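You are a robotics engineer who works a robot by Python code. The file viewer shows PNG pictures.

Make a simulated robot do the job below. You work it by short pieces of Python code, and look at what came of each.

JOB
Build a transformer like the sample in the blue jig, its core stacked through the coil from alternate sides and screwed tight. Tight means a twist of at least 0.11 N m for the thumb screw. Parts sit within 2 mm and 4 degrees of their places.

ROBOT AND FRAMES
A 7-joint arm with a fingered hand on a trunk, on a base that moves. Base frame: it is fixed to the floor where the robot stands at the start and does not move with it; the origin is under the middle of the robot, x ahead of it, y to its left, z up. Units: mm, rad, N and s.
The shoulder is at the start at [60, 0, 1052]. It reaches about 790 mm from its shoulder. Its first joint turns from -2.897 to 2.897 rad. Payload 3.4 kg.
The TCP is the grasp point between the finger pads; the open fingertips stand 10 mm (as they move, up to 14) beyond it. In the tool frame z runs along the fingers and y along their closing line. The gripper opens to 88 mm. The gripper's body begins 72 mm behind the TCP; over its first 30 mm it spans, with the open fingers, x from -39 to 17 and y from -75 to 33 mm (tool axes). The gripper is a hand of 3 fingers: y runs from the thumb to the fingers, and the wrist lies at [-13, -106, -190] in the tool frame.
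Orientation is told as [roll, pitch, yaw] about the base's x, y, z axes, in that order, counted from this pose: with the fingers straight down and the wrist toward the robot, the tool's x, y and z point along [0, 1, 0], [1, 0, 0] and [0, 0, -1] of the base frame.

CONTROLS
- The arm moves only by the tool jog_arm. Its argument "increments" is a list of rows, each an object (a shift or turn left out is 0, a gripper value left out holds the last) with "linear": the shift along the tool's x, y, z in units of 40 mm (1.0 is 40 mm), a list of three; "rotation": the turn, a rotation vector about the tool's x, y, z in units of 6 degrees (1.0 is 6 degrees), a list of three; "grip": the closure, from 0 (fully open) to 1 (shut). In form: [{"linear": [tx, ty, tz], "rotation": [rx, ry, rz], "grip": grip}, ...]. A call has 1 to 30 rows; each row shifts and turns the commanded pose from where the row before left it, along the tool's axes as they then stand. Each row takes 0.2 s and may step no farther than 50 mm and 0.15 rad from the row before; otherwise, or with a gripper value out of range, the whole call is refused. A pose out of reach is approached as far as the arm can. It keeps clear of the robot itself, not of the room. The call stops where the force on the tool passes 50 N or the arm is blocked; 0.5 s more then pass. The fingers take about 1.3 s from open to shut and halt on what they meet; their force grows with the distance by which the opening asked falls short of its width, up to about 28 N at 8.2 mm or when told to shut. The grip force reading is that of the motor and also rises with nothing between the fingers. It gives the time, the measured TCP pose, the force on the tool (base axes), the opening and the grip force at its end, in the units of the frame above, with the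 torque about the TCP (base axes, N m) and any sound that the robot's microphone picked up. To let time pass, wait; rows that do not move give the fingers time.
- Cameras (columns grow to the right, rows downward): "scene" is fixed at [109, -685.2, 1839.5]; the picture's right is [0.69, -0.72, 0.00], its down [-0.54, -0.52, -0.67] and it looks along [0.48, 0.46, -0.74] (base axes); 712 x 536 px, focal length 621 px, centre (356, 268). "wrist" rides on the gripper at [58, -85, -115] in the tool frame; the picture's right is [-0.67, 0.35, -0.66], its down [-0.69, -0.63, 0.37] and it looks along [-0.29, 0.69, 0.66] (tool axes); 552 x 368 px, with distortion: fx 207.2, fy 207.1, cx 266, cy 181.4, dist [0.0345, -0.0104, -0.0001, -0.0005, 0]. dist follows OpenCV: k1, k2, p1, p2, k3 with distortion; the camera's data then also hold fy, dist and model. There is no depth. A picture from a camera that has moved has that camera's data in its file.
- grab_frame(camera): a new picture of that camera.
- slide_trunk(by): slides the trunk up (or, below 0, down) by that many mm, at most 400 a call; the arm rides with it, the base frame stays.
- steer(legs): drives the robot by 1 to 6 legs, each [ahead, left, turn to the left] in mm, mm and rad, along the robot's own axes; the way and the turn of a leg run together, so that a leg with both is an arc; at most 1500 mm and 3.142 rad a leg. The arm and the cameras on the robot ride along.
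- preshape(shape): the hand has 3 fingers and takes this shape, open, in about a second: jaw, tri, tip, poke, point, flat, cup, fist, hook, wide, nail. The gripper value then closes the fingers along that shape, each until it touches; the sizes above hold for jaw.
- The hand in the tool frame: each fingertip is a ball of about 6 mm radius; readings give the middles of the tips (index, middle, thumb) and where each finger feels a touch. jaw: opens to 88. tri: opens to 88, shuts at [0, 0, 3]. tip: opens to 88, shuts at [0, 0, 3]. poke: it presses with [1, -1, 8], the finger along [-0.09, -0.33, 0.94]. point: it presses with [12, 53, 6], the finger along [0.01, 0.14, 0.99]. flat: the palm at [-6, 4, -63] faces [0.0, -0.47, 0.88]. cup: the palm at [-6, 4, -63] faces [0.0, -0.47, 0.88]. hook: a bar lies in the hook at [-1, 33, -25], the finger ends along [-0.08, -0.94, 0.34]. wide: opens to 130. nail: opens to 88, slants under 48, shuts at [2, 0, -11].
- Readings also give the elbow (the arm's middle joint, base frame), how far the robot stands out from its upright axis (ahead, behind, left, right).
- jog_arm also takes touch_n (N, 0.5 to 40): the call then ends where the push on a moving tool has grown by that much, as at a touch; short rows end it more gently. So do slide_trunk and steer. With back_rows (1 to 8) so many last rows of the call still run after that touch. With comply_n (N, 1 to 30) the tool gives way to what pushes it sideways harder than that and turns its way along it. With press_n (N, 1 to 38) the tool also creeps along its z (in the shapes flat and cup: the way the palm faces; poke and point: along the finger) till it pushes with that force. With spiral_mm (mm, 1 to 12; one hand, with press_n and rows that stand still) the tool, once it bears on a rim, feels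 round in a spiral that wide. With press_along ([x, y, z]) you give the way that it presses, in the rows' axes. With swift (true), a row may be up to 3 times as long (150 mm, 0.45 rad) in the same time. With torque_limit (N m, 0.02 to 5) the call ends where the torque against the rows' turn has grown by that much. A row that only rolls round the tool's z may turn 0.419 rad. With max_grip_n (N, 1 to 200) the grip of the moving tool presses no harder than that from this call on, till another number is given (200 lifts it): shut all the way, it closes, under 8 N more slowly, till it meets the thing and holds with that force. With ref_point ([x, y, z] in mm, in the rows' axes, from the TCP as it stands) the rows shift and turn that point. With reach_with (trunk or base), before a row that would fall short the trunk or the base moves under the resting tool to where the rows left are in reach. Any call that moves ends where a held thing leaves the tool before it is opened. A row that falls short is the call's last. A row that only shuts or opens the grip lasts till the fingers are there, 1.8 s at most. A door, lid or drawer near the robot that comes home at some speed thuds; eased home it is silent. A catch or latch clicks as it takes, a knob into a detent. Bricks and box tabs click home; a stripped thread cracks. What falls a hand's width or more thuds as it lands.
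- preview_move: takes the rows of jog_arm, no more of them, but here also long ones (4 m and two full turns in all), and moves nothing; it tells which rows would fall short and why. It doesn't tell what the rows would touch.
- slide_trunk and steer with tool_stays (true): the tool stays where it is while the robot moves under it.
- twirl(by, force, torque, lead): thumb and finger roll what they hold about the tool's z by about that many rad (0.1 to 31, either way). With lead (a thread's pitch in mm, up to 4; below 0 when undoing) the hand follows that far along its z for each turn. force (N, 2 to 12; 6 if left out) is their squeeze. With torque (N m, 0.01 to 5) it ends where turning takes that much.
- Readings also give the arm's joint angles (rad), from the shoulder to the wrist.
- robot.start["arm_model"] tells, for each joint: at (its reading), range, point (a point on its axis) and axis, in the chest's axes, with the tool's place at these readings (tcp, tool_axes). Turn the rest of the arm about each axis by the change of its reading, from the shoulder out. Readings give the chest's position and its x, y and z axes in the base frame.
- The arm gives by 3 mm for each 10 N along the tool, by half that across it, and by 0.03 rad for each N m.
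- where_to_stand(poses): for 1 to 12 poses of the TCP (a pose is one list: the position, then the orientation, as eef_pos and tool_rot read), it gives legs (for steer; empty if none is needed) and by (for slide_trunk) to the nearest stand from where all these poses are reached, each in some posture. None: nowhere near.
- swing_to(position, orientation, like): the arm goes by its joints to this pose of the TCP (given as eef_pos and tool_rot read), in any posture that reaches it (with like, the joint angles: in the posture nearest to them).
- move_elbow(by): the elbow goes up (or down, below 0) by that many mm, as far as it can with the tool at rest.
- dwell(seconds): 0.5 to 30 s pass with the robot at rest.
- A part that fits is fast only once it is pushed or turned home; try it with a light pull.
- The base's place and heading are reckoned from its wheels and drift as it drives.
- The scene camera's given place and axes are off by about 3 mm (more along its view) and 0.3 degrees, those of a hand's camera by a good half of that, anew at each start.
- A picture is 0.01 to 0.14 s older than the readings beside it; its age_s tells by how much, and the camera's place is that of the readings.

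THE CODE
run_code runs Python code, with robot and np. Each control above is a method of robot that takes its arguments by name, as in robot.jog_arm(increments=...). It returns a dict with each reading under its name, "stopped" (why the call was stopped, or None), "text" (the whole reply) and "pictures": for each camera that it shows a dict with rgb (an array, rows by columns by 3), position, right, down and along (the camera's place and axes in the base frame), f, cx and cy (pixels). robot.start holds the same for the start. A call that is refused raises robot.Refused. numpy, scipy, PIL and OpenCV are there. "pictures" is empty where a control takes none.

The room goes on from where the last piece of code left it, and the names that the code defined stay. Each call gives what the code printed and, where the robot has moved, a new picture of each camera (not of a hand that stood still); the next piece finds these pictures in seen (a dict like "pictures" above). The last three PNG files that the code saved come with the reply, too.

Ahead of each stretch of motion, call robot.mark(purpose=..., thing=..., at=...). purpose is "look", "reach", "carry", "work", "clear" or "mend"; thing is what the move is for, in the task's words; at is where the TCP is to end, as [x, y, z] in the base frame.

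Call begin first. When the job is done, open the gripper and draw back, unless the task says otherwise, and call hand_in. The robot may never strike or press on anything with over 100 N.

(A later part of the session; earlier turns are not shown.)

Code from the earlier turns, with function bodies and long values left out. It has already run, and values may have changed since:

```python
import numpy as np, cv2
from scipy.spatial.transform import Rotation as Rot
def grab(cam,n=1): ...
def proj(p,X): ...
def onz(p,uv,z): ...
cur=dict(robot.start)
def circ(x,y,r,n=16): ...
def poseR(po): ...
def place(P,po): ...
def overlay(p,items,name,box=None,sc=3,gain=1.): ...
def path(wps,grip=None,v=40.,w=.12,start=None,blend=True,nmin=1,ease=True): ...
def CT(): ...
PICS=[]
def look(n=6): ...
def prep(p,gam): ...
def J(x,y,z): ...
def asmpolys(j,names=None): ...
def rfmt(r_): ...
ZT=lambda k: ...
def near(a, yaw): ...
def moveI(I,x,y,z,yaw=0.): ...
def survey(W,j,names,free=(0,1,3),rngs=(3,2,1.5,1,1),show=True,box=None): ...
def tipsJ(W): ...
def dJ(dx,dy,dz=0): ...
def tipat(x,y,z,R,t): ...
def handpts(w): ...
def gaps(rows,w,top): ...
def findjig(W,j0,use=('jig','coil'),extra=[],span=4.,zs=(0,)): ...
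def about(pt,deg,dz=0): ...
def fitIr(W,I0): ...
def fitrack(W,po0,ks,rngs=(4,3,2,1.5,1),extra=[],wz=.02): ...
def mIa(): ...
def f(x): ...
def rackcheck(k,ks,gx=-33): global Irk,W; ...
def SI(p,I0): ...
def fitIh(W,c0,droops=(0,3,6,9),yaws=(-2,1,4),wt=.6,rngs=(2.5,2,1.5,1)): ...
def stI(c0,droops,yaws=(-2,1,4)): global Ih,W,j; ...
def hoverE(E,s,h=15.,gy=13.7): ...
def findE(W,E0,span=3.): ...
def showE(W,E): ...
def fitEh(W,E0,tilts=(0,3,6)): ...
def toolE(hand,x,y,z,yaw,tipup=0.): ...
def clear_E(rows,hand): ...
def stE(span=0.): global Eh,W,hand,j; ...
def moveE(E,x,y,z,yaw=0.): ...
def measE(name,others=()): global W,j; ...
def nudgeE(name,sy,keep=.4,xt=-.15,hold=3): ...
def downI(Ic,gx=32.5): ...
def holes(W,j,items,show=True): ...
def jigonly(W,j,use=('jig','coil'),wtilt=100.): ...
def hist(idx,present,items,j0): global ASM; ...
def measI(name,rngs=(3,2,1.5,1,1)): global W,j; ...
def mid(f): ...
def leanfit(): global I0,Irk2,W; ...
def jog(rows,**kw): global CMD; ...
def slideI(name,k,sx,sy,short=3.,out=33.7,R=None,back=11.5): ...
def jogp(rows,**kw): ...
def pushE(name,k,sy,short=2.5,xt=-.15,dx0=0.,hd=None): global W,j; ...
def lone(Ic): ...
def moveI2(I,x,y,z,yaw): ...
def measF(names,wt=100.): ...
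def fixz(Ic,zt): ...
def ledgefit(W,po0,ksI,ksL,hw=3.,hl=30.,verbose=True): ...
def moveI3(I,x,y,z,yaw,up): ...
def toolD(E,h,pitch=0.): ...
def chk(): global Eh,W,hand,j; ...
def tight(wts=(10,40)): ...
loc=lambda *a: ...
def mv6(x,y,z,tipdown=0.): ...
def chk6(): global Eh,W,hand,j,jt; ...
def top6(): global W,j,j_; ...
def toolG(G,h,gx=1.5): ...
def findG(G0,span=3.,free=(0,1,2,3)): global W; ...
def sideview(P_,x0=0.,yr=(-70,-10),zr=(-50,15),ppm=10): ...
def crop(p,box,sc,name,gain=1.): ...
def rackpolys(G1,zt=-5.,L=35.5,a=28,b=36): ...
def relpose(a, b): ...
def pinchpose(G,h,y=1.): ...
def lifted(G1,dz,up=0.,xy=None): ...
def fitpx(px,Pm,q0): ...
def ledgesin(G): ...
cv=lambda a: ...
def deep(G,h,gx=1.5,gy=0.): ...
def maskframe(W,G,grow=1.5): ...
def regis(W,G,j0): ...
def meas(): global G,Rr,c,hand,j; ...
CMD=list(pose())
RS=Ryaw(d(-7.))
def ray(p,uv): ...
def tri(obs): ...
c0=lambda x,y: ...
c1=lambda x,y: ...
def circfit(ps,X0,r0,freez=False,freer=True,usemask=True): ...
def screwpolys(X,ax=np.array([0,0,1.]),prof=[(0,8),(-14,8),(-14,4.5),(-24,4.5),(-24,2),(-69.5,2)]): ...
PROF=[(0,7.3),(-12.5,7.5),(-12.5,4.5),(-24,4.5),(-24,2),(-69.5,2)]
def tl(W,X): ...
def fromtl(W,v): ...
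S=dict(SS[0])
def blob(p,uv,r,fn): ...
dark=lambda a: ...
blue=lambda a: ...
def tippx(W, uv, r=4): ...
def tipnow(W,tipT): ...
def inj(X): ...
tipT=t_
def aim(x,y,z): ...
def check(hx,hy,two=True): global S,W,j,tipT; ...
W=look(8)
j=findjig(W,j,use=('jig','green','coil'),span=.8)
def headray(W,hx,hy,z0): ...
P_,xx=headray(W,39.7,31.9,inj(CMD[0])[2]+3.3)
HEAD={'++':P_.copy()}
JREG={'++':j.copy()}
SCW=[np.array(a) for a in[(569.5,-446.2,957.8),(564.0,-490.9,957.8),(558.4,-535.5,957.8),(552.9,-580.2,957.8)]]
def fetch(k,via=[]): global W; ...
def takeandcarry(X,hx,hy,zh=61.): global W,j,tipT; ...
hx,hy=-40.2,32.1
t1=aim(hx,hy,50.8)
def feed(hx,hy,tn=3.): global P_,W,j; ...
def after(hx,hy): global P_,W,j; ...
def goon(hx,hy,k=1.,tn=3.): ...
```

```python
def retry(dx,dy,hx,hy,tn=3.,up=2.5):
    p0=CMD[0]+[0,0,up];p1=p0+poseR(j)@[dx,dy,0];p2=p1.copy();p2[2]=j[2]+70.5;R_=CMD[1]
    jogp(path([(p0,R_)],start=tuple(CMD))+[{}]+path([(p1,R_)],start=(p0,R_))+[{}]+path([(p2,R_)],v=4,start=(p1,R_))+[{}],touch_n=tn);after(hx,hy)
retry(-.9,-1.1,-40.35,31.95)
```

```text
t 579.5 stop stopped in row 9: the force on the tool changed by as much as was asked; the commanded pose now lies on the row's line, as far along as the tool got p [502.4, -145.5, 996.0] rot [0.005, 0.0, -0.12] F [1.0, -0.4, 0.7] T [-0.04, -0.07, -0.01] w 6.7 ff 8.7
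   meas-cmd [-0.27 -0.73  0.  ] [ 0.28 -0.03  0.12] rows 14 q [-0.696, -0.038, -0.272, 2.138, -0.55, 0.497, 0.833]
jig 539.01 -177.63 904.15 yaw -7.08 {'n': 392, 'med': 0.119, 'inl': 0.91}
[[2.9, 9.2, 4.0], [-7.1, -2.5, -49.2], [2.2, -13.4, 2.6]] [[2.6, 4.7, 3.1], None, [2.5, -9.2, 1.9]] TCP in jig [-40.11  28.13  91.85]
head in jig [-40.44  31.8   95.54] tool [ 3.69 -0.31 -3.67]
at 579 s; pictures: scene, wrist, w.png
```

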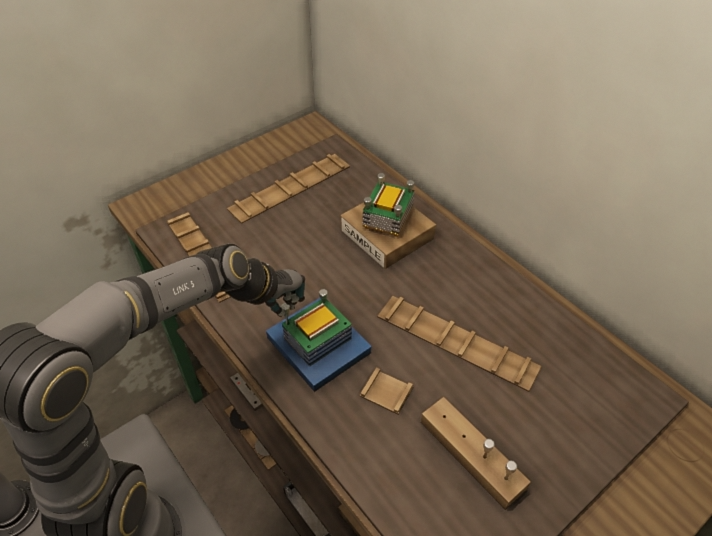

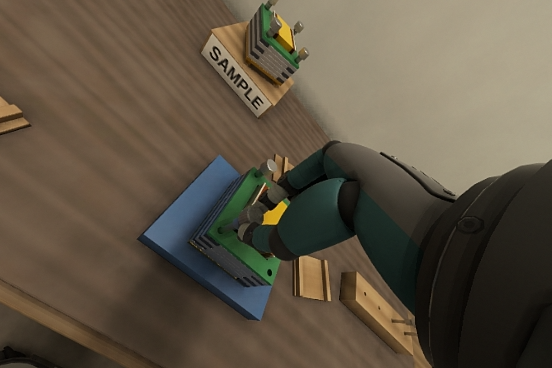

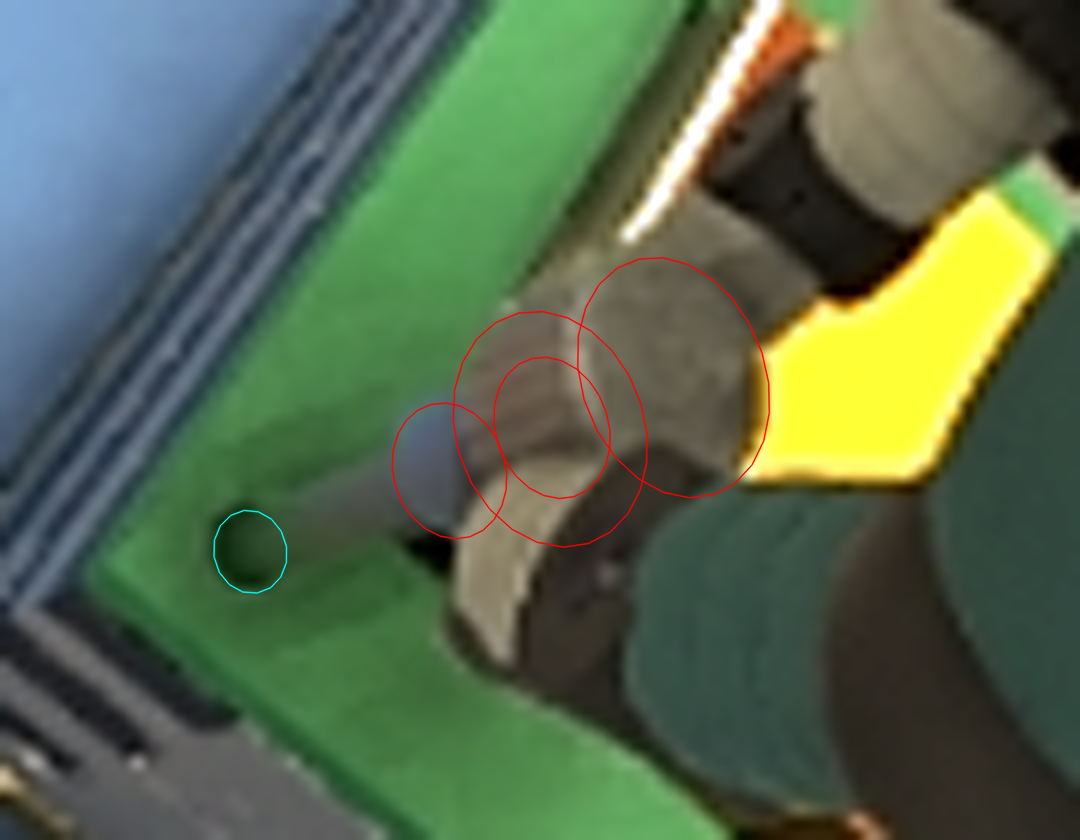

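```python
retry(.8,.3,-40.35,31.95,up=2.2)
```

```text
t 581.8 stop stopped in row 9: the force on the tool changed by as much as was asked; the commanded pose now lies on the row's line, as far along as the tool got p [503.6, -146.9, 989.5] rot [0.003, 0.0, -0.12] F [0.2, -0.2, -1.9] T [-0.01, 0.02, 0.0] w 6.7 ff 9.2
   meas-cmd [ 0.1  -2.33  0.  ] [ 0.17 -0.02  0.12] rows 13 q [-0.691, -0.023, -0.269, 2.145, -0.56, 0.476, 0.846]
jig 538.95 -176.88 904.58 yaw -7.15 {'n': 372, 'med': 0.122, 'inl': 0.91}
[[2.9, 9.2, 4.0], [-7.1, -2.5, -49.2], [2.0, -12.4, 2.3]] [[3.3, 5.3, 4.1], None, [3.0, -7.7, 2.0]] TCP in jig [-39.19  27.65  84.92]
head in jig [-40.33  31.98  89.3 ] tool [ 4.35 -1.12 -4.37]
at 582 s; pictures: scene, wrist, w.png
```

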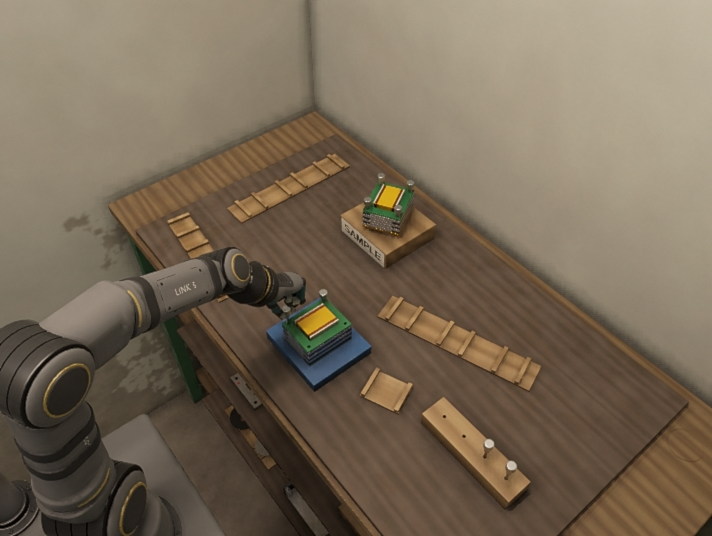

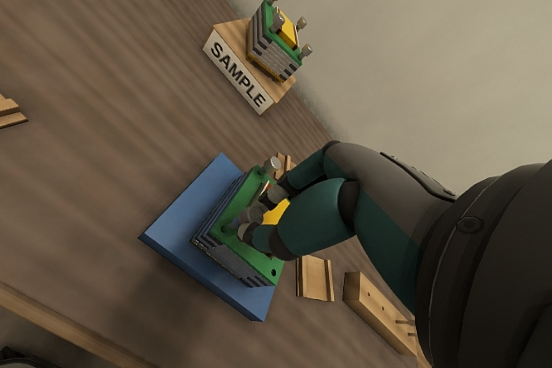

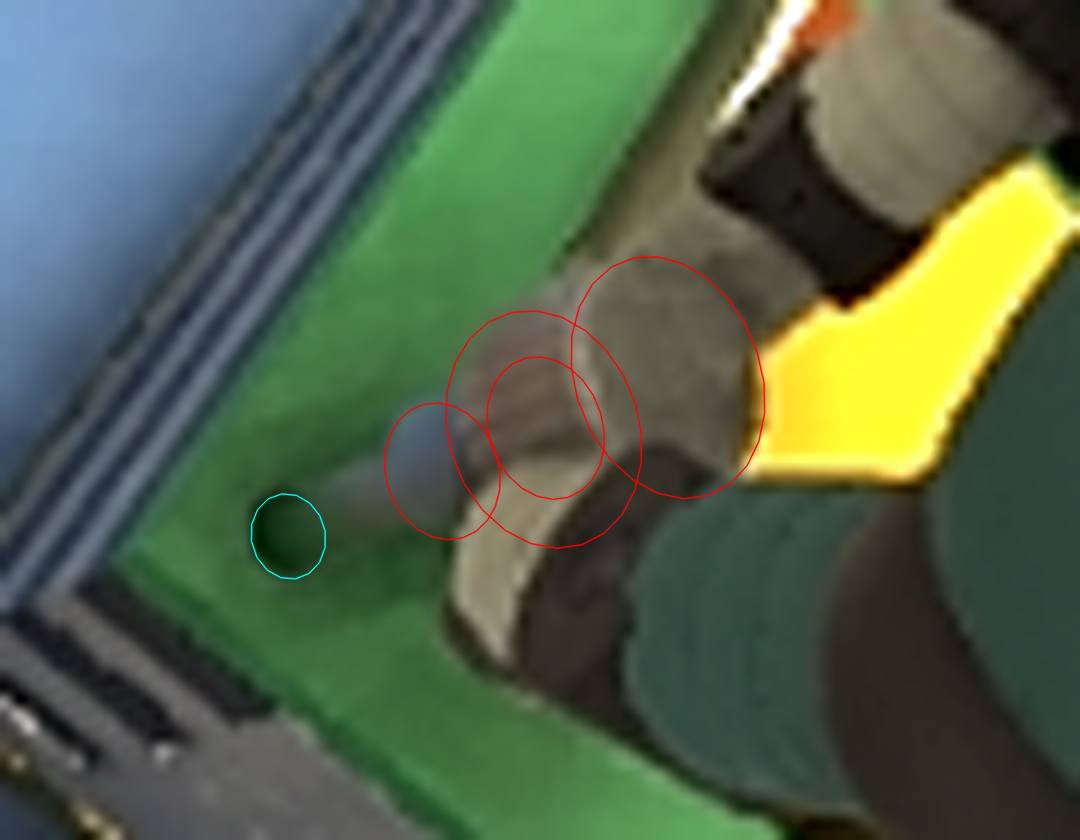

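```python
p1=CMD[0]+poseR(j)@[0,1.2,0];p2=p1.copy();p2[2]=j[2]+70.5;R_=CMD[1]
jogp(path([(p1+[0,0,-2],R_,1),(p2,R_)],v=3,start=tuple(CMD))+[{}],touch_n=3);after(-40.35,31.95)
```

```text
t 584.0 stop stopped in row 8: the force on the tool changed by as much as was asked; the commanded pose now lies on the row's line, as far along as the tool got p [502.5, -143.6, 977.7] rot [0.003, 0.0, -0.12] F [1.3, 0.1, 0.7] T [0.03, -0.01, 0.01] w 8.1 ff 9.0
   meas-cmd [-1.15 -0.22  0.  ] [ 0.17 -0.02  0.12] rows 8 q [-0.689, 0.002, -0.264, 2.161, -0.595, 0.445, 0.894]
jig 539.33 -177.83 904.42 yaw -7.16 {'n': 302, 'med': 0.08, 'inl': 0.95}
[[0.4, 7.9, 3.7], [-7.1, -2.5, -49.2], [1.9, -12.9, 1.6]] [[2.4, 5.0, 3.6], None, [1.9, -9.5, 2.3]] TCP in jig [-39.7   29.73  73.28]
head in jig [-40.22  32.15  77.11] tool [ 2.44 -0.51 -3.82]
at 584 s; pictures: scene, wrist, w.png
```

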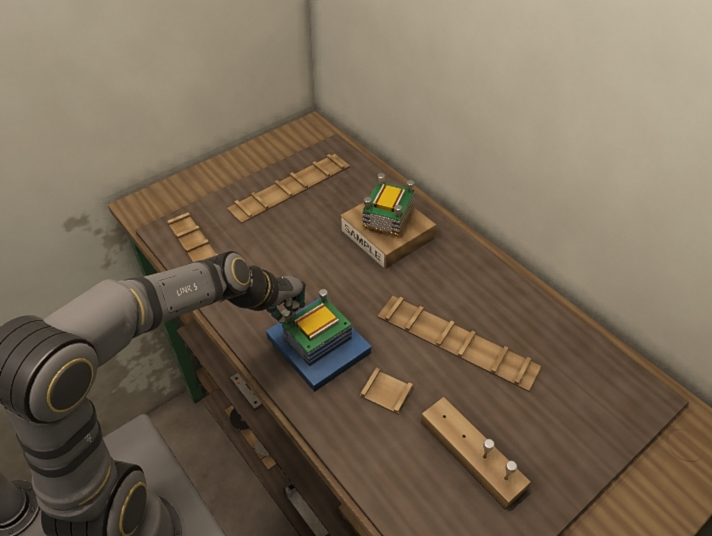

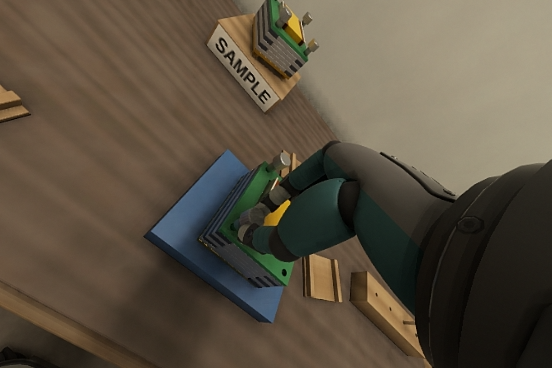

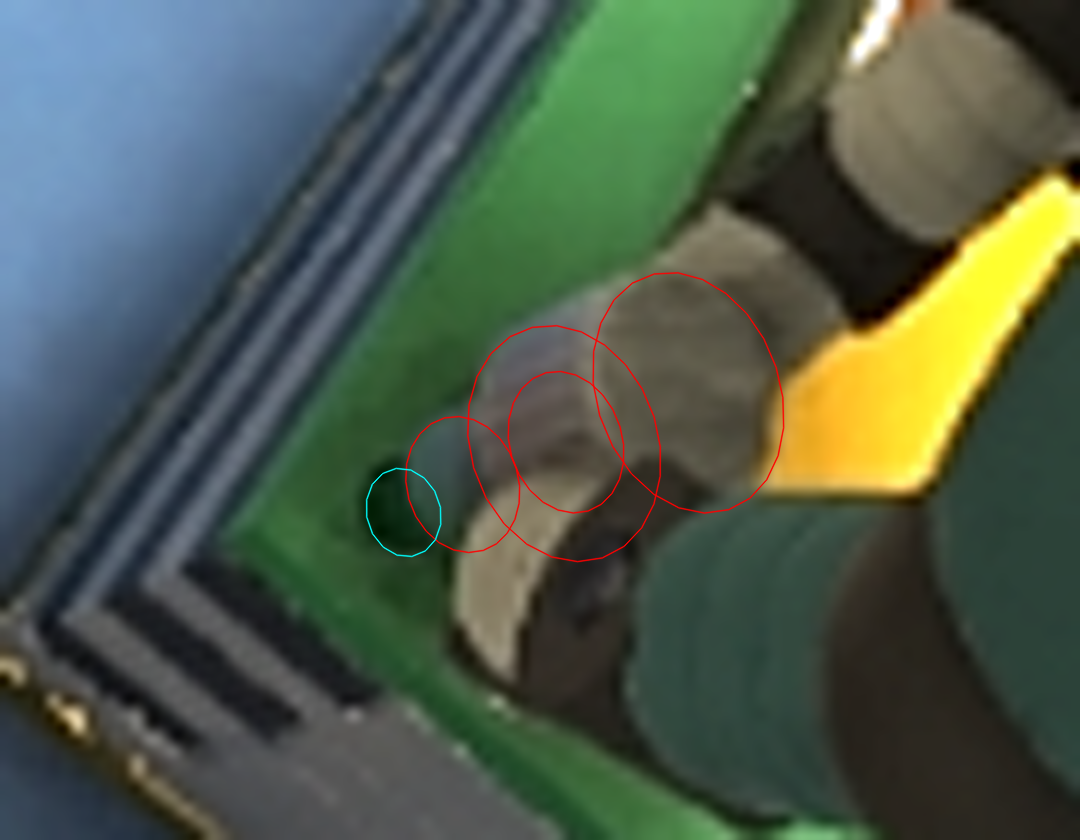

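```python
HEAD['-+']=P_.copy();JREG['-+']=j.copy()
SCW[2]=np.array([558.8,-536.8,957.8]);SCW[3]=np.array([553.4,-581.5,957.8])
X=fetch(2)
```

```text
t 585.6 stop None p [503.0, -143.9, 977.6] rot [0.003, 0.0, -0.12] F [-0.1, 0.1, 0.3] T [-0.04, 0.02, 0.0] w 31.1 ff 0.0
   meas-cmd [-0.65 -0.52 -0.1 ] [ 0.17 -0.02  0.12] rows 1 q [-0.688, 0.003, -0.265, 2.161, -0.593, 0.443, 0.89]
t 588.7 stop None p [560.7, -537.5, 974.6] rot [0.004, 0.001, -0.119] F [0.8, -0.5, -0.4] T [-0.03, 0.03, -0.03] w 31.1 ff 0.0
   meas-cmd [ 1.9 -0.7 -3.2] [0.23 0.03 0.18] rows 15 q [0.197, 0.618, -0.543, 1.41, 0.951, 0.82, -1.126]
screw [ 559.21 -536.93  957.8     7.11] [39] 0.28 tool [-0.18  0.43 20.  ] [[0.2, 22.1, 3.0], [-6.5, -3.3, -39.2], [1.3, -22.2, 3.5]]
at 589 s; pictures: scene, wrist, w.png
```

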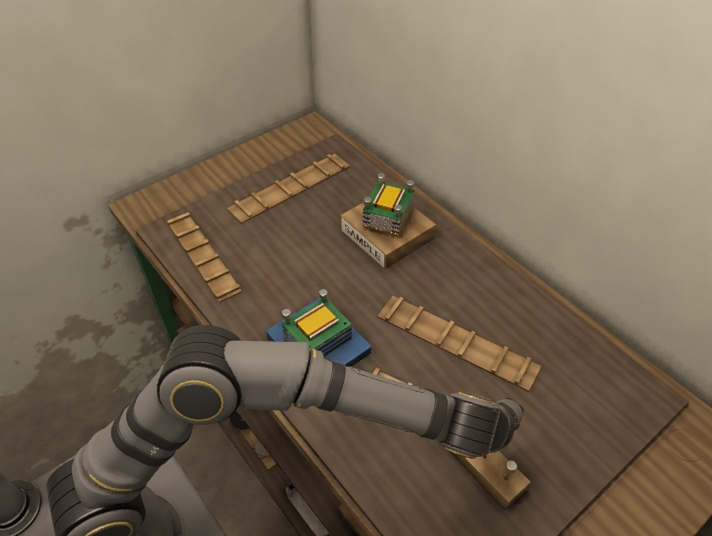

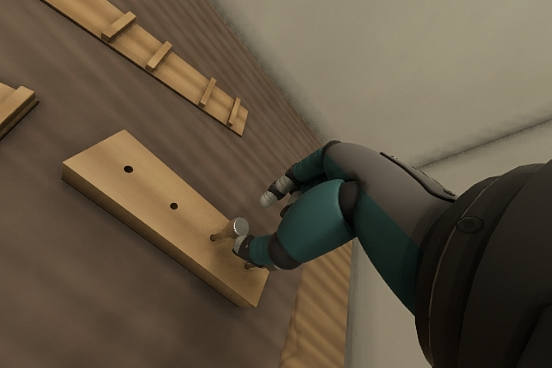

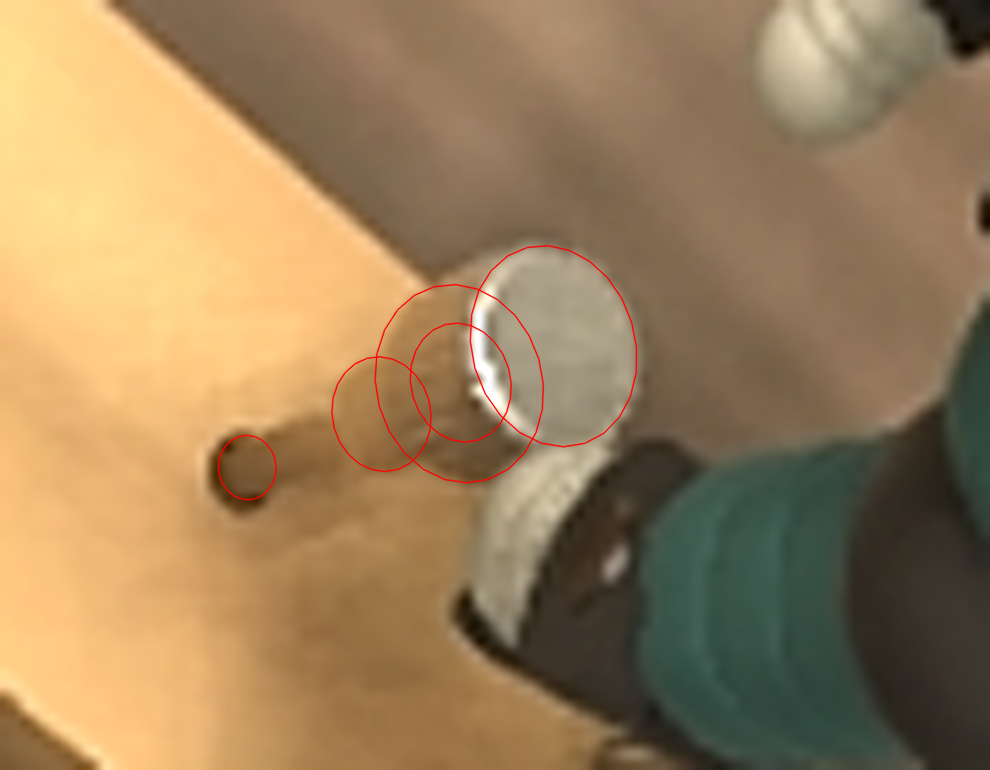

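```python
def blockz(W,n):
    hs=[blob(W,proj(W,np.r_[SCW[k][:2],912.])[0],6,dark) for k in range(n)];hs=[blob(W,u,6,dark) for u in hs]
    P=onz(W,hs,912.);L=np.linalg.norm(P[-1]-P[0])/(n-1);hz=W['position'][2]-912;z=W['position'][2]-hz*45/L;print('spacing',L.round(2),'block z',z.round(2),onz(W,hs,z).round(2));return z
zb=blockz(W,2);print(W['est'],W['meas'][0],W['tp'])
for p in PICS[-25:]: print(p['tp'].round(1),(p['est']-p['tp']).round(1),end=' | ')
```

```text
spacing 45.72 block z 914.85 [[ 568.36 -446.14  914.85]
 [ 562.76 -490.79  914.85]]
[ 560.77725889 -537.67436963  974.93791765] [ 560.7 -537.5  974.6] [ 558.8 -536.8  977.8]
[ 541.4 -173.4  963.6] [-0.1  1.9 -0.2] | [ 541.4 -173.4  963.6] [-0.1  1.9 -0.2] | [ 540.8 -173.4  953.3] [ 0.4  0.6 -0.2] | [ 540.8 -173.4  953.3] [ 0.4  0.6 -0.2] | [ 540.5 -172.7  950. ] [ 0.1 -0.3 -0.3] | [ 540.5 -172.7  950. ] [ 0.1 -0.3 -0.3] | [ 540.5 -172.7  950. ] [ 0.1 -0.  -0.2] | [ 499.3 -480.5 1011.8] [ 0.3 -0.1 -0.7] | [ 573.  -447.3  977. ] [ 0.8 -0.1  0.4] | [ 569.4 -447.2  954.8] [0.6 0.4 0.5] | [ 569.4 -447.2  999.8] [-0.  -0.1 -0.8] | [ 580.5 -158.5 1039.5] [ 1.2  1.  -1.2] | [ 581.4 -153.4 1020.7] [ 0.5  0.7 -0.6] | [ 581.6 -154.  1006.8] [-0.8 -0.4  0.2] | [ 581.  -153.5  976.8] [0.8 0.1 0.7] | [ 581.  -153.5  976.8] [0.2 1.2 1. ] | [ 564.  -490.9  977.8] [1.3 1.3 0.5] | [ 501.9 -143.2 1030.3] [-0.9  0.8  0.3] | [ 504.8 -142.9 1020.9] [-0.6 -0.1  0.1] | [ 504.3 -143.1 1002.1] [0.4 0.4 0.3] | [ 503.7 -143.8 1002.3] [-1.4  0.8 -0.7] | [ 502.7 -144.8  996. ] [-0.6 -0.5 -0.2] | [ 503.5 -144.6  989.5] [-0.3 -2.4 -0.4] | [ 503.7 -143.4  977.7] [-1.1  0.  -0.6] | [ 558.8 -536.8  977.8] [ 2.  -0.9 -2.9] |
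at 589 s; pictures: none, as the robot has not moved
```

```python
off=W['est']-W['tp'];Xc=onz(W,proj(W,X),957.8-off[2])[0];print(Xc,Xc+off)
X=Xc+off*.5
def takeandcarry(X,hx,hy,zh=61.,F=6):
    global W,j,tipT
    pg=X+[0,0,-3]-RS@[.4,-.3,0]
    robot.mark(purpose='reach',thing='thumb screw',at=[float(a) for a in pg])
    jogp(path([(pg+[0,0,12],RS,4),(pg,RS)],v=12,start=tuple(CMD))+[{},{'grip':1.0},{}],max_grip_n=F)
    print(cur['fingertips'],cur.get('touch'));t_=cur.get('touch');assert t_ and t_[0] and t_[2] and abs(t_[0][0])<3.5 and abs(t_[2][0])<3.5
    tipT=np.array([1.,-.5,65.5]);ph=J(hx,hy,zh)-RS@tipT;zc=j[2]+69+65.5
    robot.mark(purpose='carry',thing='thumb screw',at=[float(a) for a in ph])
    r1=path([(pg+[0,0,30],RS)],v=11,start=tuple(CMD),ease=False)
    r2=path([(pg+[0,0,62],RS,22),(np.r_[(pg[:2]*.6+ph[:2]*.4),zc],RS,40),(np.r_[ph[:2],zc],RS,9),(ph,RS)],v=38,start=(pg+[0,0,30],RS))
    jogp(r1+r2+[{}]*2)
    W=look(8);prep(W,1.);j=findjig(W,j,use=('jig','green','coil'),span=2.)
    tipT,uv=tipnow(W,tipT);print('tip in tool',tipT.round(2),'in jig',inj(fromtl(W,tipT)).round(2),cur['fingertips'],cur.get('touch'))
    u=uv.astype(int);overlay(W,[asmpolys(j,['green']),screwpolys(fromtl(W,tipT),prof=[(0,2)])],'w.png',gain=1.7,box=(u[0]-35,u[1]-45,u[0]+65,u[1]+35),sc=10)
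    return holes(W,j,[('+-',40,-32,45.8),('--',-40,-32,45.8)])
hs_=takeandcarry(X,39.6,-32.1)
```

```text
[ 557.55654849 -535.51180925  960.66208235] [ 559.53380738 -536.38617888  957.8       ]
t 591.7 stop None p [559.3, -537.5, 953.5] rot [0.006, -0.001, -0.121] F [1.0, 0.6, 0.1] T [-0.01, 0.0, -0.01] w 9.7 ff 5.7
   meas-cmd [ 0.51 -1.12 -2.73] [ 0.33 -0.1   0.07] rows 7 q [0.215, 0.635, -0.513, 1.449, 0.986, 0.773, -1.18]
[[0.8, 10.2, 4.6], [-7.1, -2.7, -44.5], [-0.3, -11.8, 1.8]] [[2.0, 6.2, 4.8], None, [1.3, -7.8, 2.0]]
t 595.0 stop None p [574.8, -215.5, 1028.6] rot [0.004, -0.001, -0.121] F [-0.4, 0.0, 0.8] T [-0.01, 0.0, 0.03] w 8.3 ff 5.6
   meas-cmd [-0.19  0.17 -2.32] [ 0.22 -0.08  0.07] rows 16 q [-0.82, 0.176, -0.7, 1.824, 0.042, 0.543, 0.131]
jig 538.64 -177.34 906.72 yaw -7.12 {'n': 613, 'med': 0.224, 'inl': 0.82}
tip in tool [ 1.12  0.51 65.5 ] in jig [ 41.37 -32.1   58.71] [[0.0, 9.9, 2.4], [-7.1, -2.6, -48.3], [0.6, -12.8, 2.6]] [[1.5, 5.9, 3.3], None, [1.9, -6.7, 2.6]]
  +- x 39.43 y -32.02 r 3.06 n 16 | per mm of z: -0.44 0.29
  -- x -40.61 y -31.64 r 3.16 n 16 | per mm of z: -0.02 0.29
at 595 s; pictures: scene, wrist, w.png
```

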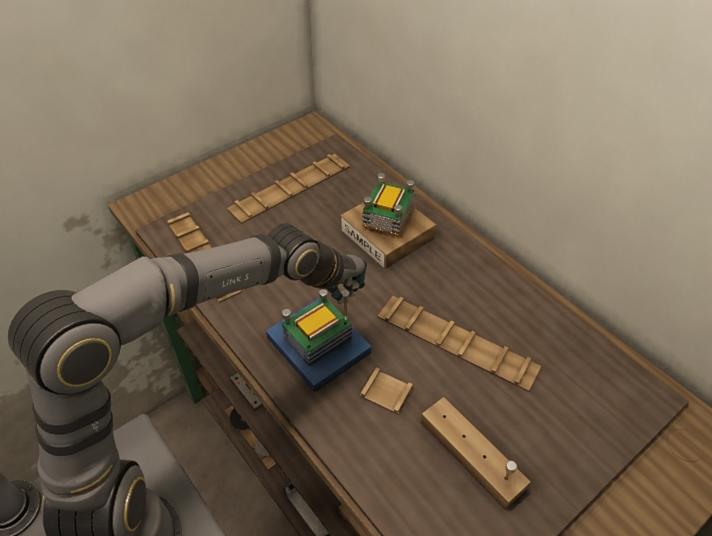

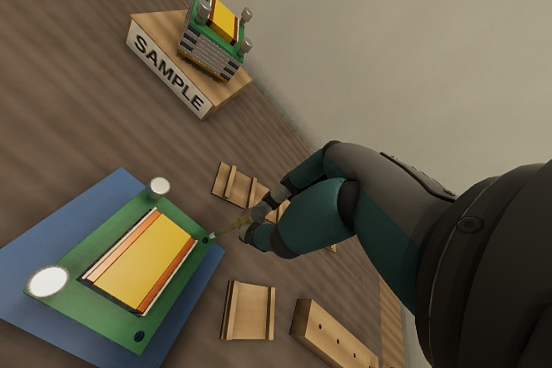

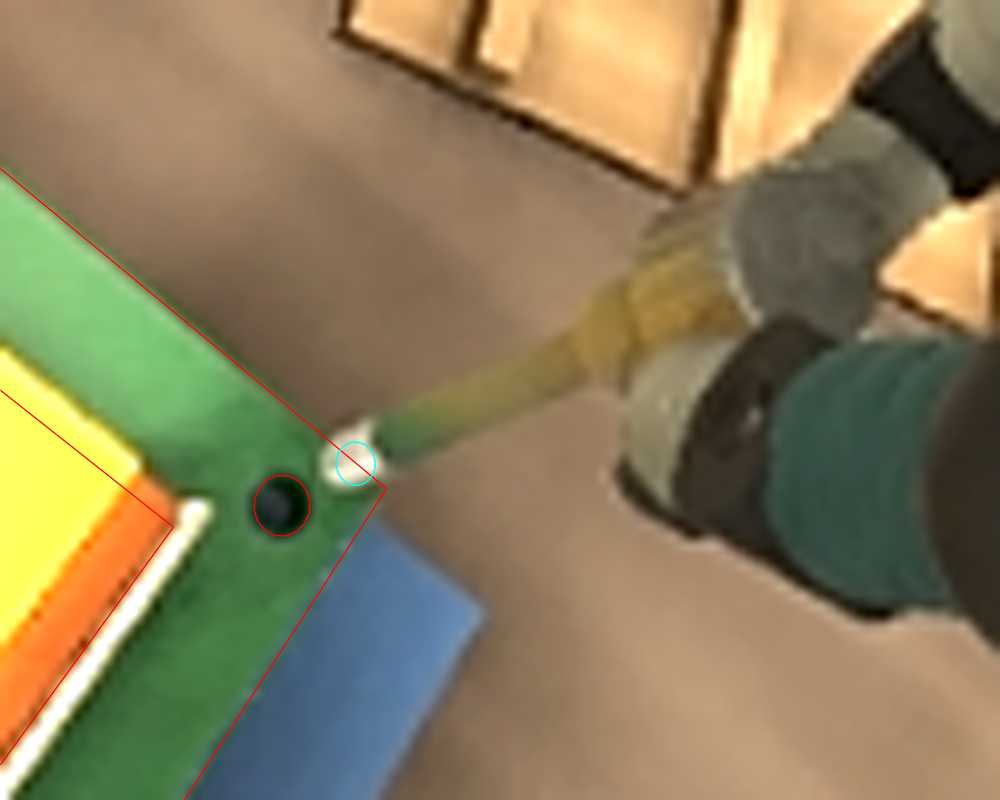

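```python
def headtool(W):
    xx,n_,m_=circfit([W],fromtl(W,[1.5,-.6,-3.5]),7.1,freer=False,usemask=False);o=tl(W,W['position']);v=tl(W,xx[:3])-o
    t_=cur['touch'];y=(t_[0][1]+t_[2][1])/2+.6;P=o+v*(y-o[1])/v[1];print('head in tool',P.round(2),'fit',tl(W,xx[:3]).round(2),round(m_,2));return P
Ph=headtool(W)
tipT[2]=.5*(Ph[2]+68.5)+.5*64.5;tipT,uv=tipnow(W,tipT);print(tipT)
hx,hy=39.55,-32.05
t1=aim(hx,hy,50.8)
robot.mark(purpose='carry',thing='thumb screw',at=[float(a) for a in t1[0]])
jogp(path([t1],v=5,start=tuple(CMD))+[{}]*3);check(hx,hy)
```

```text
head in tool [ 3.35  0.2  -5.06] fit [ 2.58  1.41 -3.49] 0.34
[ 1.60578776 -0.2129233  63.97076967]
t 596.5 stop None p [573.6, -217.0, 1021.3] rot [0.004, -0.001, -0.121] F [0.5, 0.1, 0.2] T [0.01, 0.03, -0.02] w 10.0 ff 5.2
   meas-cmd [-0.33 -1.34 -0.19] [ 0.22 -0.08  0.07] rows 7 q [-0.815, 0.182, -0.696, 1.843, 0.049, 0.518, 0.127]
jig 538.61 -177.43 905.08 yaw -7.11 {'n': 606, 'med': 0.224, 'inl': 0.84}
tip in tool [ 1.46 -2.06 63.97] in jig [ 37.77 -31.82  52.45] off [-1.78  0.23] [[0.0, 9.9, 2.4], [-7.1, -2.6, -48.3], [1.1, -12.3, 3.1]] [[0.8, 6.0, 2.8], None, [0.6, -7.0, 1.2]]
scene box 326 297
at 597 s; pictures: scene, wrist, w.png, s.png
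```

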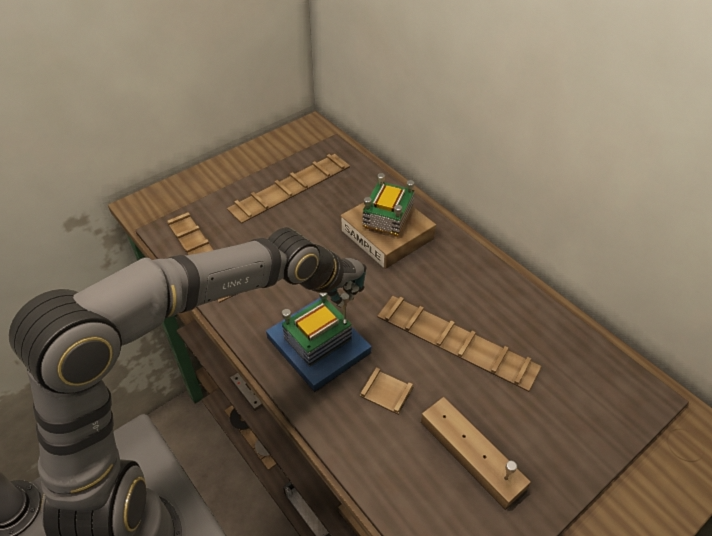

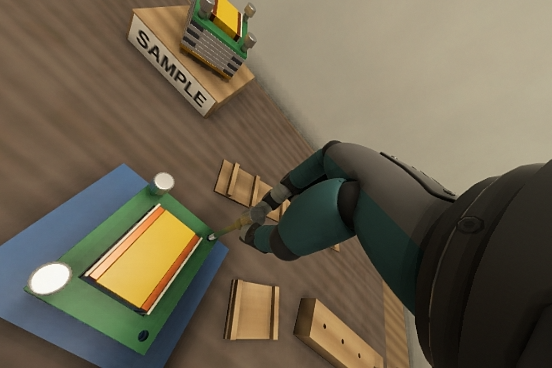

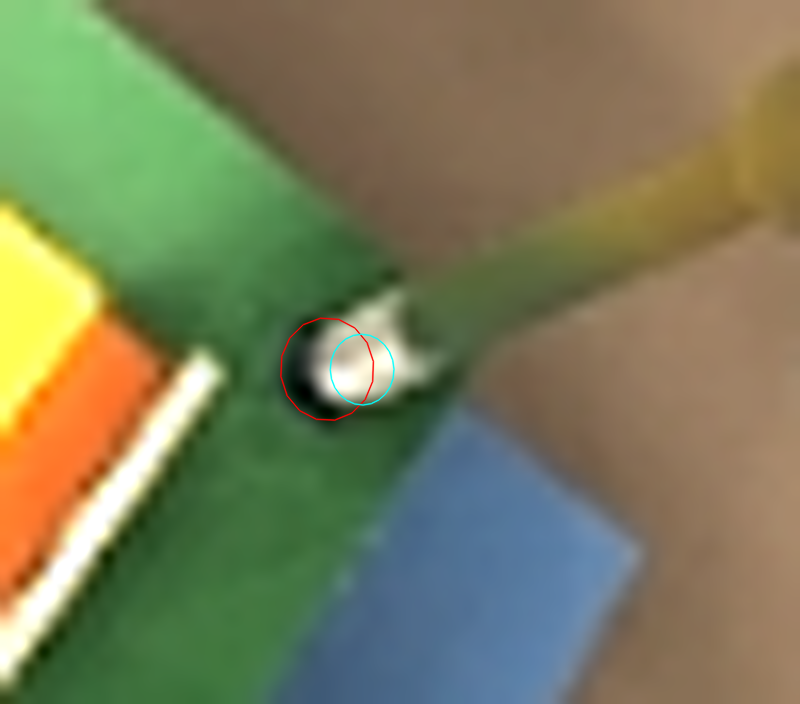

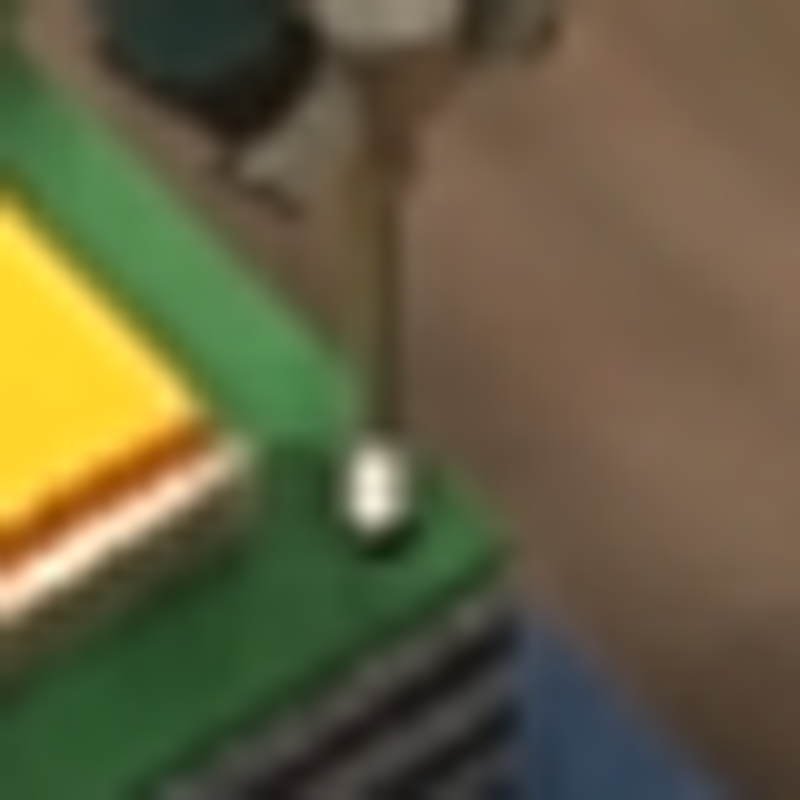

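```python
def twocam(show=True):
    global S,tipT
    S=grab('scene',12);prep(S,1.)
    js=findjig(S,j,use=('jig','green','coil'),span=3.)
    # scene camera moved into the wrist's registration
    Q=poseR(j)@poseR(js).T;S2=dict(S);S2['position']=j[:3]+Q@(S['position']-js[:3])
    for k in('right','down','along'): S2[k]=Q@np.array(S[k])
    X0=fromtl(W,tipT);us=tippx(S,proj(S2,X0)[0],3);uw=tippx(W,proj(W,X0)[0],5)
    X,res=tri([(W,uw),(S2,us)]);print('two cams: tip in jig',inj(X).round(2),'tool',tl(W,X).round(2),res,'wrist only',inj(X0).round(2))
    u=us.astype(int);overlay(S2,[asmpolys(j,['green']),screwpolys(X,prof=[(0,2)])],'s.png',gain=1.3,box=(u[0]-20,u[1]-22,u[0]+20,u[1]+18),sc=20)
    return X
Xt=twocam()
```

```text
jig 538.26 -174.43 907.49 yaw -7.04 {'n': 693, 'med': 0.16, 'inl': 0.82}
two cams: tip in jig [ 37.65 -31.72  52.79] tool [ 1.56 -2.17 63.63] [array([ 0.03, -0.04]), array([-0.04, -0.01])] wrist only [ 37.77 -31.82  52.45]
at 597 s; pictures: s.png
```

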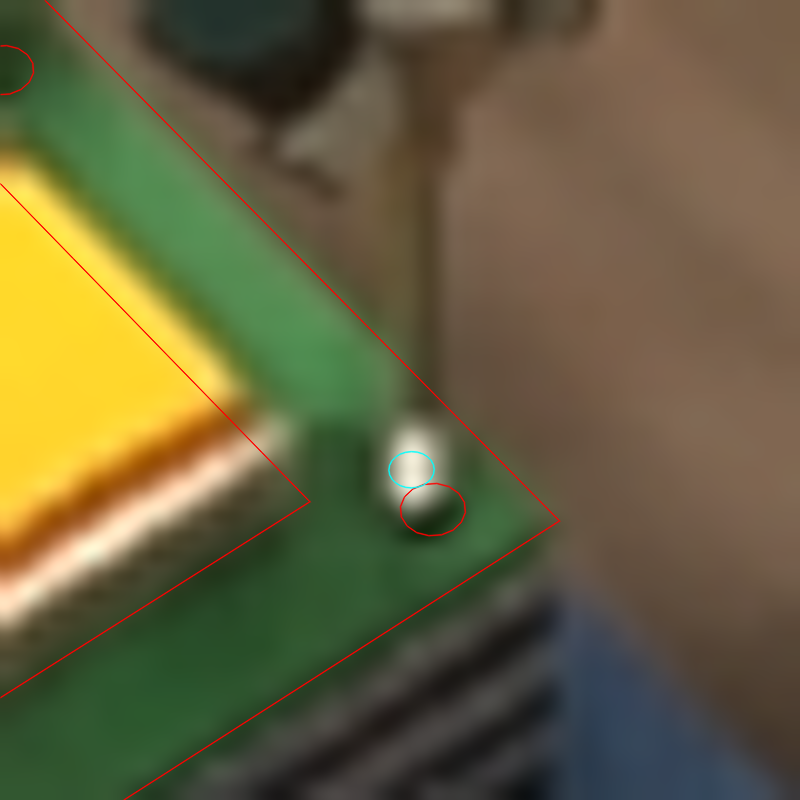

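```python
tipT=tl(W,Xt)
def plumb():
    xx,n_,m_=circfit([W],fromtl(W,[2,-.3,tipT[2]-68.5]),7.1,freer=False,usemask=False);hd=tl(W,xx[:3]);ax=CMD[1]@(tipT-hd);ax/=np.linalg.norm(ax)
    rv=np.cross(ax,[0,0,-1.]);print('head',hd.round(2),'tilt fix deg',np.degrees(rv).round(2));return Rot.from_rotvec(rv).as_matrix()@CMD[1]
Rn=plumb()
t1=(J(hx,hy,51.)-Rn@tipT,Rn)
jogp(path([t1],v=2,w=.02,start=tuple(CMD))+[{}]*3);check(hx,hy,False);Xt=twocam()
```

```text
head [ 2.97  0.25 -4.86] tilt fix deg [ 0.93 -2.16  0.  ]
t 598.2 stop None p [574.0, -217.6, 1019.7] rot [0.026, -0.038, -0.12] F [0.8, -0.5, -0.6] T [0.0, -0.01, 0.03] w 10.0 ff 6.0
   meas-cmd [ 0.54 -0.63 -0.  ] [ 0.29 -0.19  0.16] rows 7 q [-0.817, 0.154, -0.696, 1.89, 0.049, 0.452, 0.127]
jig 538.31 -178.04 904.58 yaw -7.15 {'n': 589, 'med': 0.236, 'inl': 0.82}
tip in tool [ 1.55 -2.11 63.63] in jig [ 40.   -31.11  51.51] off [0.45 0.94] [[0.0, 9.9, 2.4], [-7.1, -2.6, -48.3], [0.8, -11.9, 2.0]] [[1.4, 7.1, 3.1], None, [1.3, -7.8, 2.5]]
jig 538.32 -174.36 907.37 yaw -7.05 {'n': 691, 'med': 0.161, 'inl': 0.81}
two cams: tip in jig [ 40.22 -31.35  50.62] tool [ 1.28 -1.91 64.52] [array([-0.14,  0.19]), array([ 0.05, -0.11])] wrist only [ 40.   -31.11  51.51]
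at 598 s; pictures: scene, wrist, w.png, s.png
```

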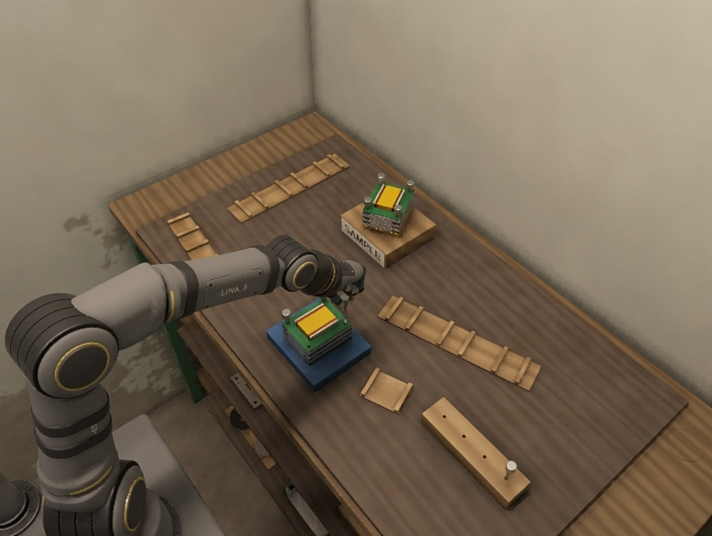

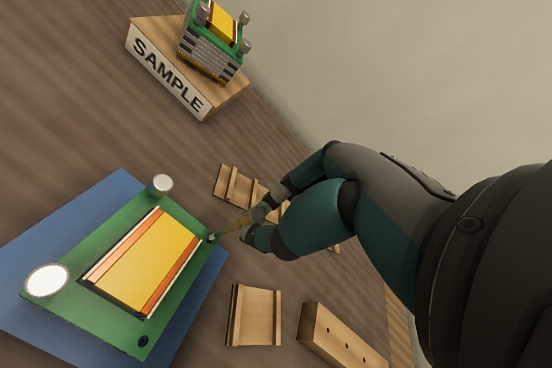

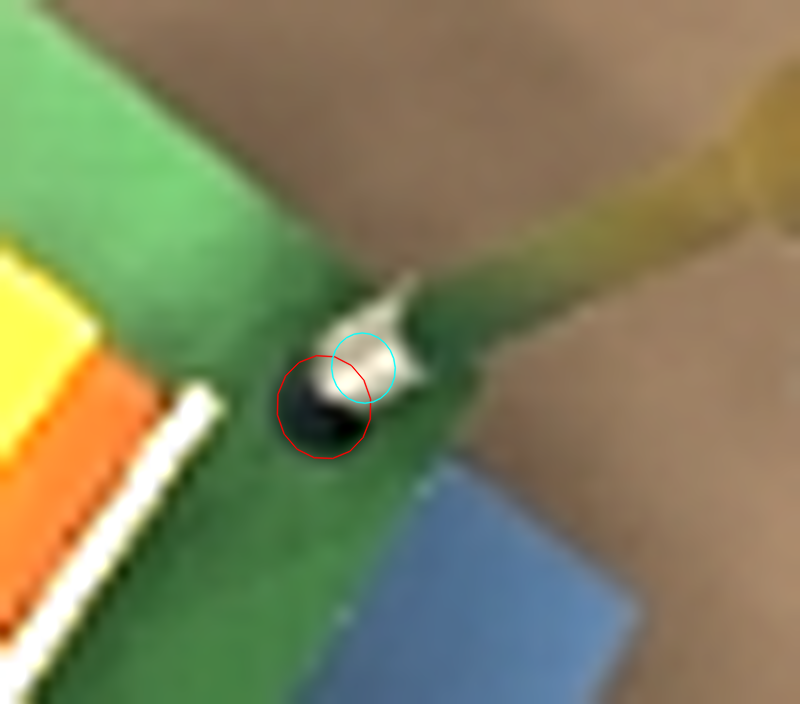

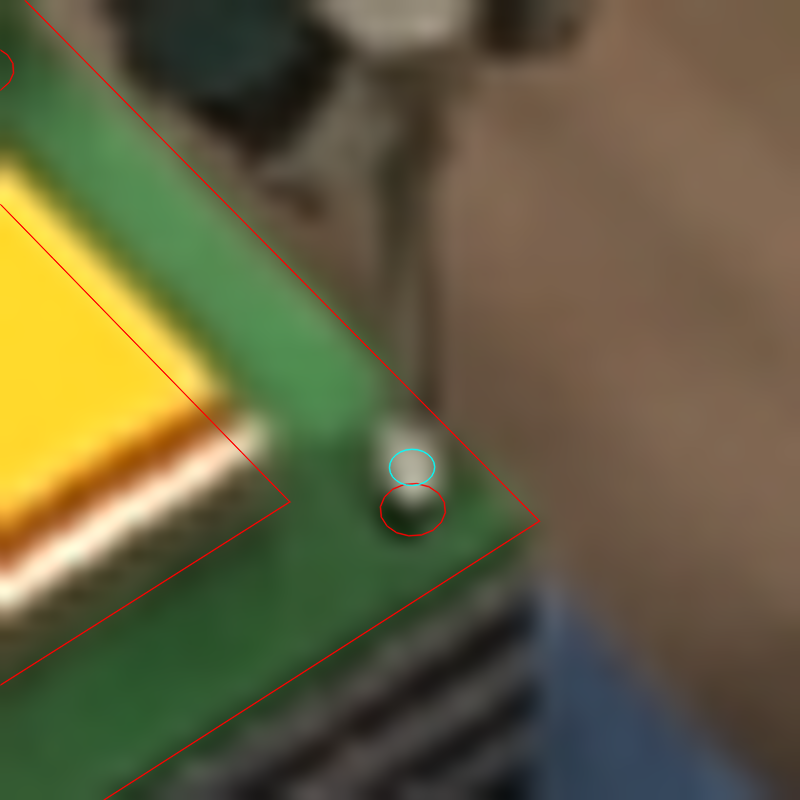

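```python
tipT=(tipT+tl(W,Xt))/2
feed(39.55,-32.0,tn=4.)
```

```text
t 599.6 stop stopped in row 4: the force on the tool changed by as much as was asked; the commanded pose now lies on the row's line, as far along as the tool got p [572.9, -216.5, 1015.1] rot [0.026, -0.038, -0.12] F [-0.1, -0.6, 0.7] T [0.01, 0.0, -0.02] w 8.8 ff 6.1
   meas-cmd [-0.09  0.9   0.  ] [ 0.29 -0.19  0.16] rows 15 q [-0.812, 0.157, -0.691, 1.897, 0.052, 0.442, 0.124]
jig 538.16 -178.01 903.13 yaw -7.05 {'n': 593, 'med': 0.232, 'inl': 0.78}
[[1.0, 8.9, 3.4], [-7.1, -2.6, -48.3], [-0.2, -11.9, 3.2]] [[0.1, 6.7, 3.1], None, [1.1, -8.1, 2.9]] TCP in jig [ 39.39 -34.82 111.97]
head in jig [ 39.6  -31.91 116.83] tool [ 3.04  0.41 -4.77]
at 600 s; pictures: scene, wrist, w.png
```

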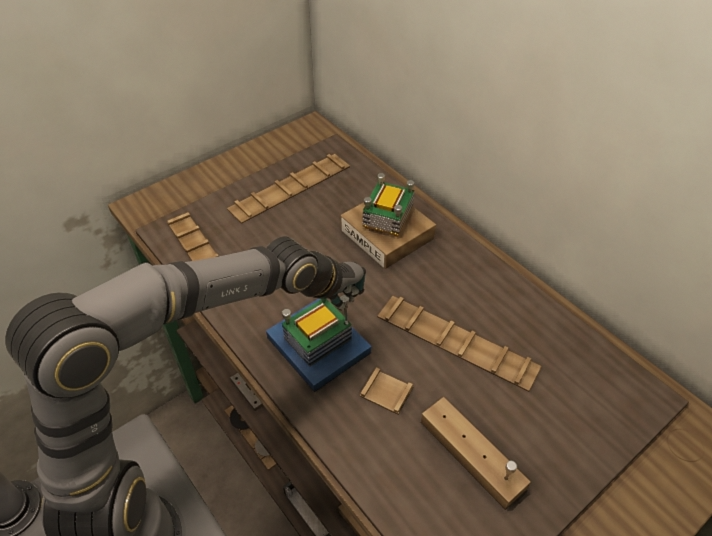

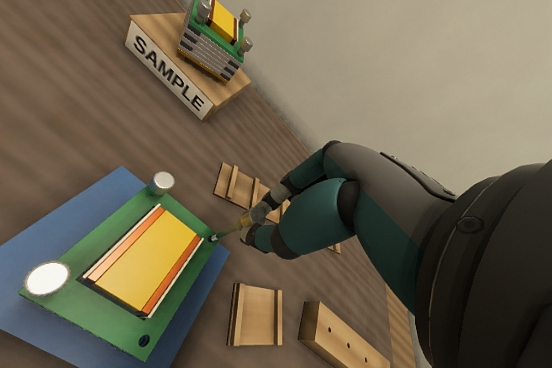

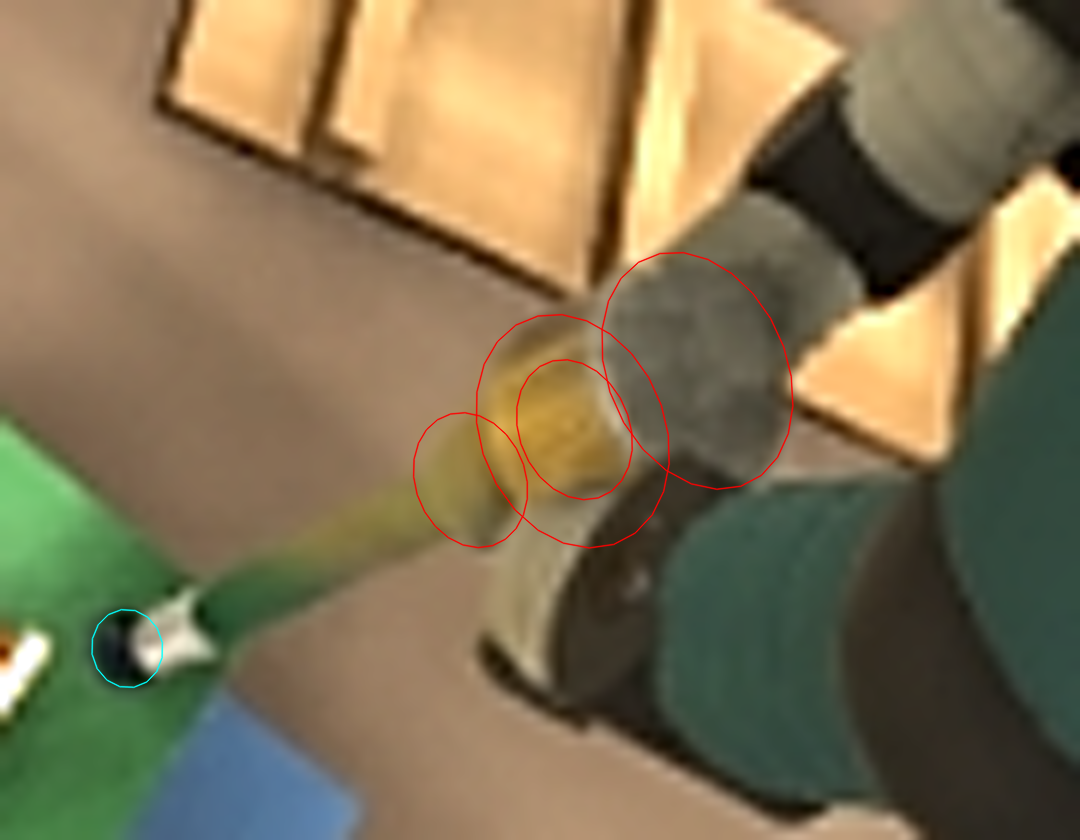

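```python
tipT,uv=tipnow(W,tipT);Xt=twocam();print(holes(W,j,[('--',-40,-32,45.8)]))
X=onz(W,[uv],j[2]+49.)[0];print(inj(X),tl(W,X))
u=uv.astype(int);overlay(W,[[place(np.c_[circ(39.5,-32.05,3.),np.full(16,45.8)],j)],screwpolys(Xt,prof=[(3,2),(0,2),(-3,2)])],'w.png',gain=1.7,box=(u[0]-22,u[1]-22,u[0]+28,u[1]+22),sc=16)
```

```text
jig 538.18 -174.61 907.76 yaw -7.09 {'n': 692, 'med': 0.163, 'inl': 0.82}
two cams: tip in jig [ 40.53 -33.94  48.96] tool [-0.77 -1.25 63.01] [array([ 0.13, -0.18]), array([-0.1 ,  0.06])] wrist only [ 40.86 -34.24  47.9 ]
  -- x -40.65 y -31.68 r 3.14 n 16 | per mm of z: -0.06 0.29
{'--': (np.float64(-40.64543638883753), np.float64(-31.68104631783438))}
[ 40.2898417  -33.90840441  49.        ] [-0.74096986 -1.48394084 62.96123445]
at 600 s; pictures: s.png, w.png
```

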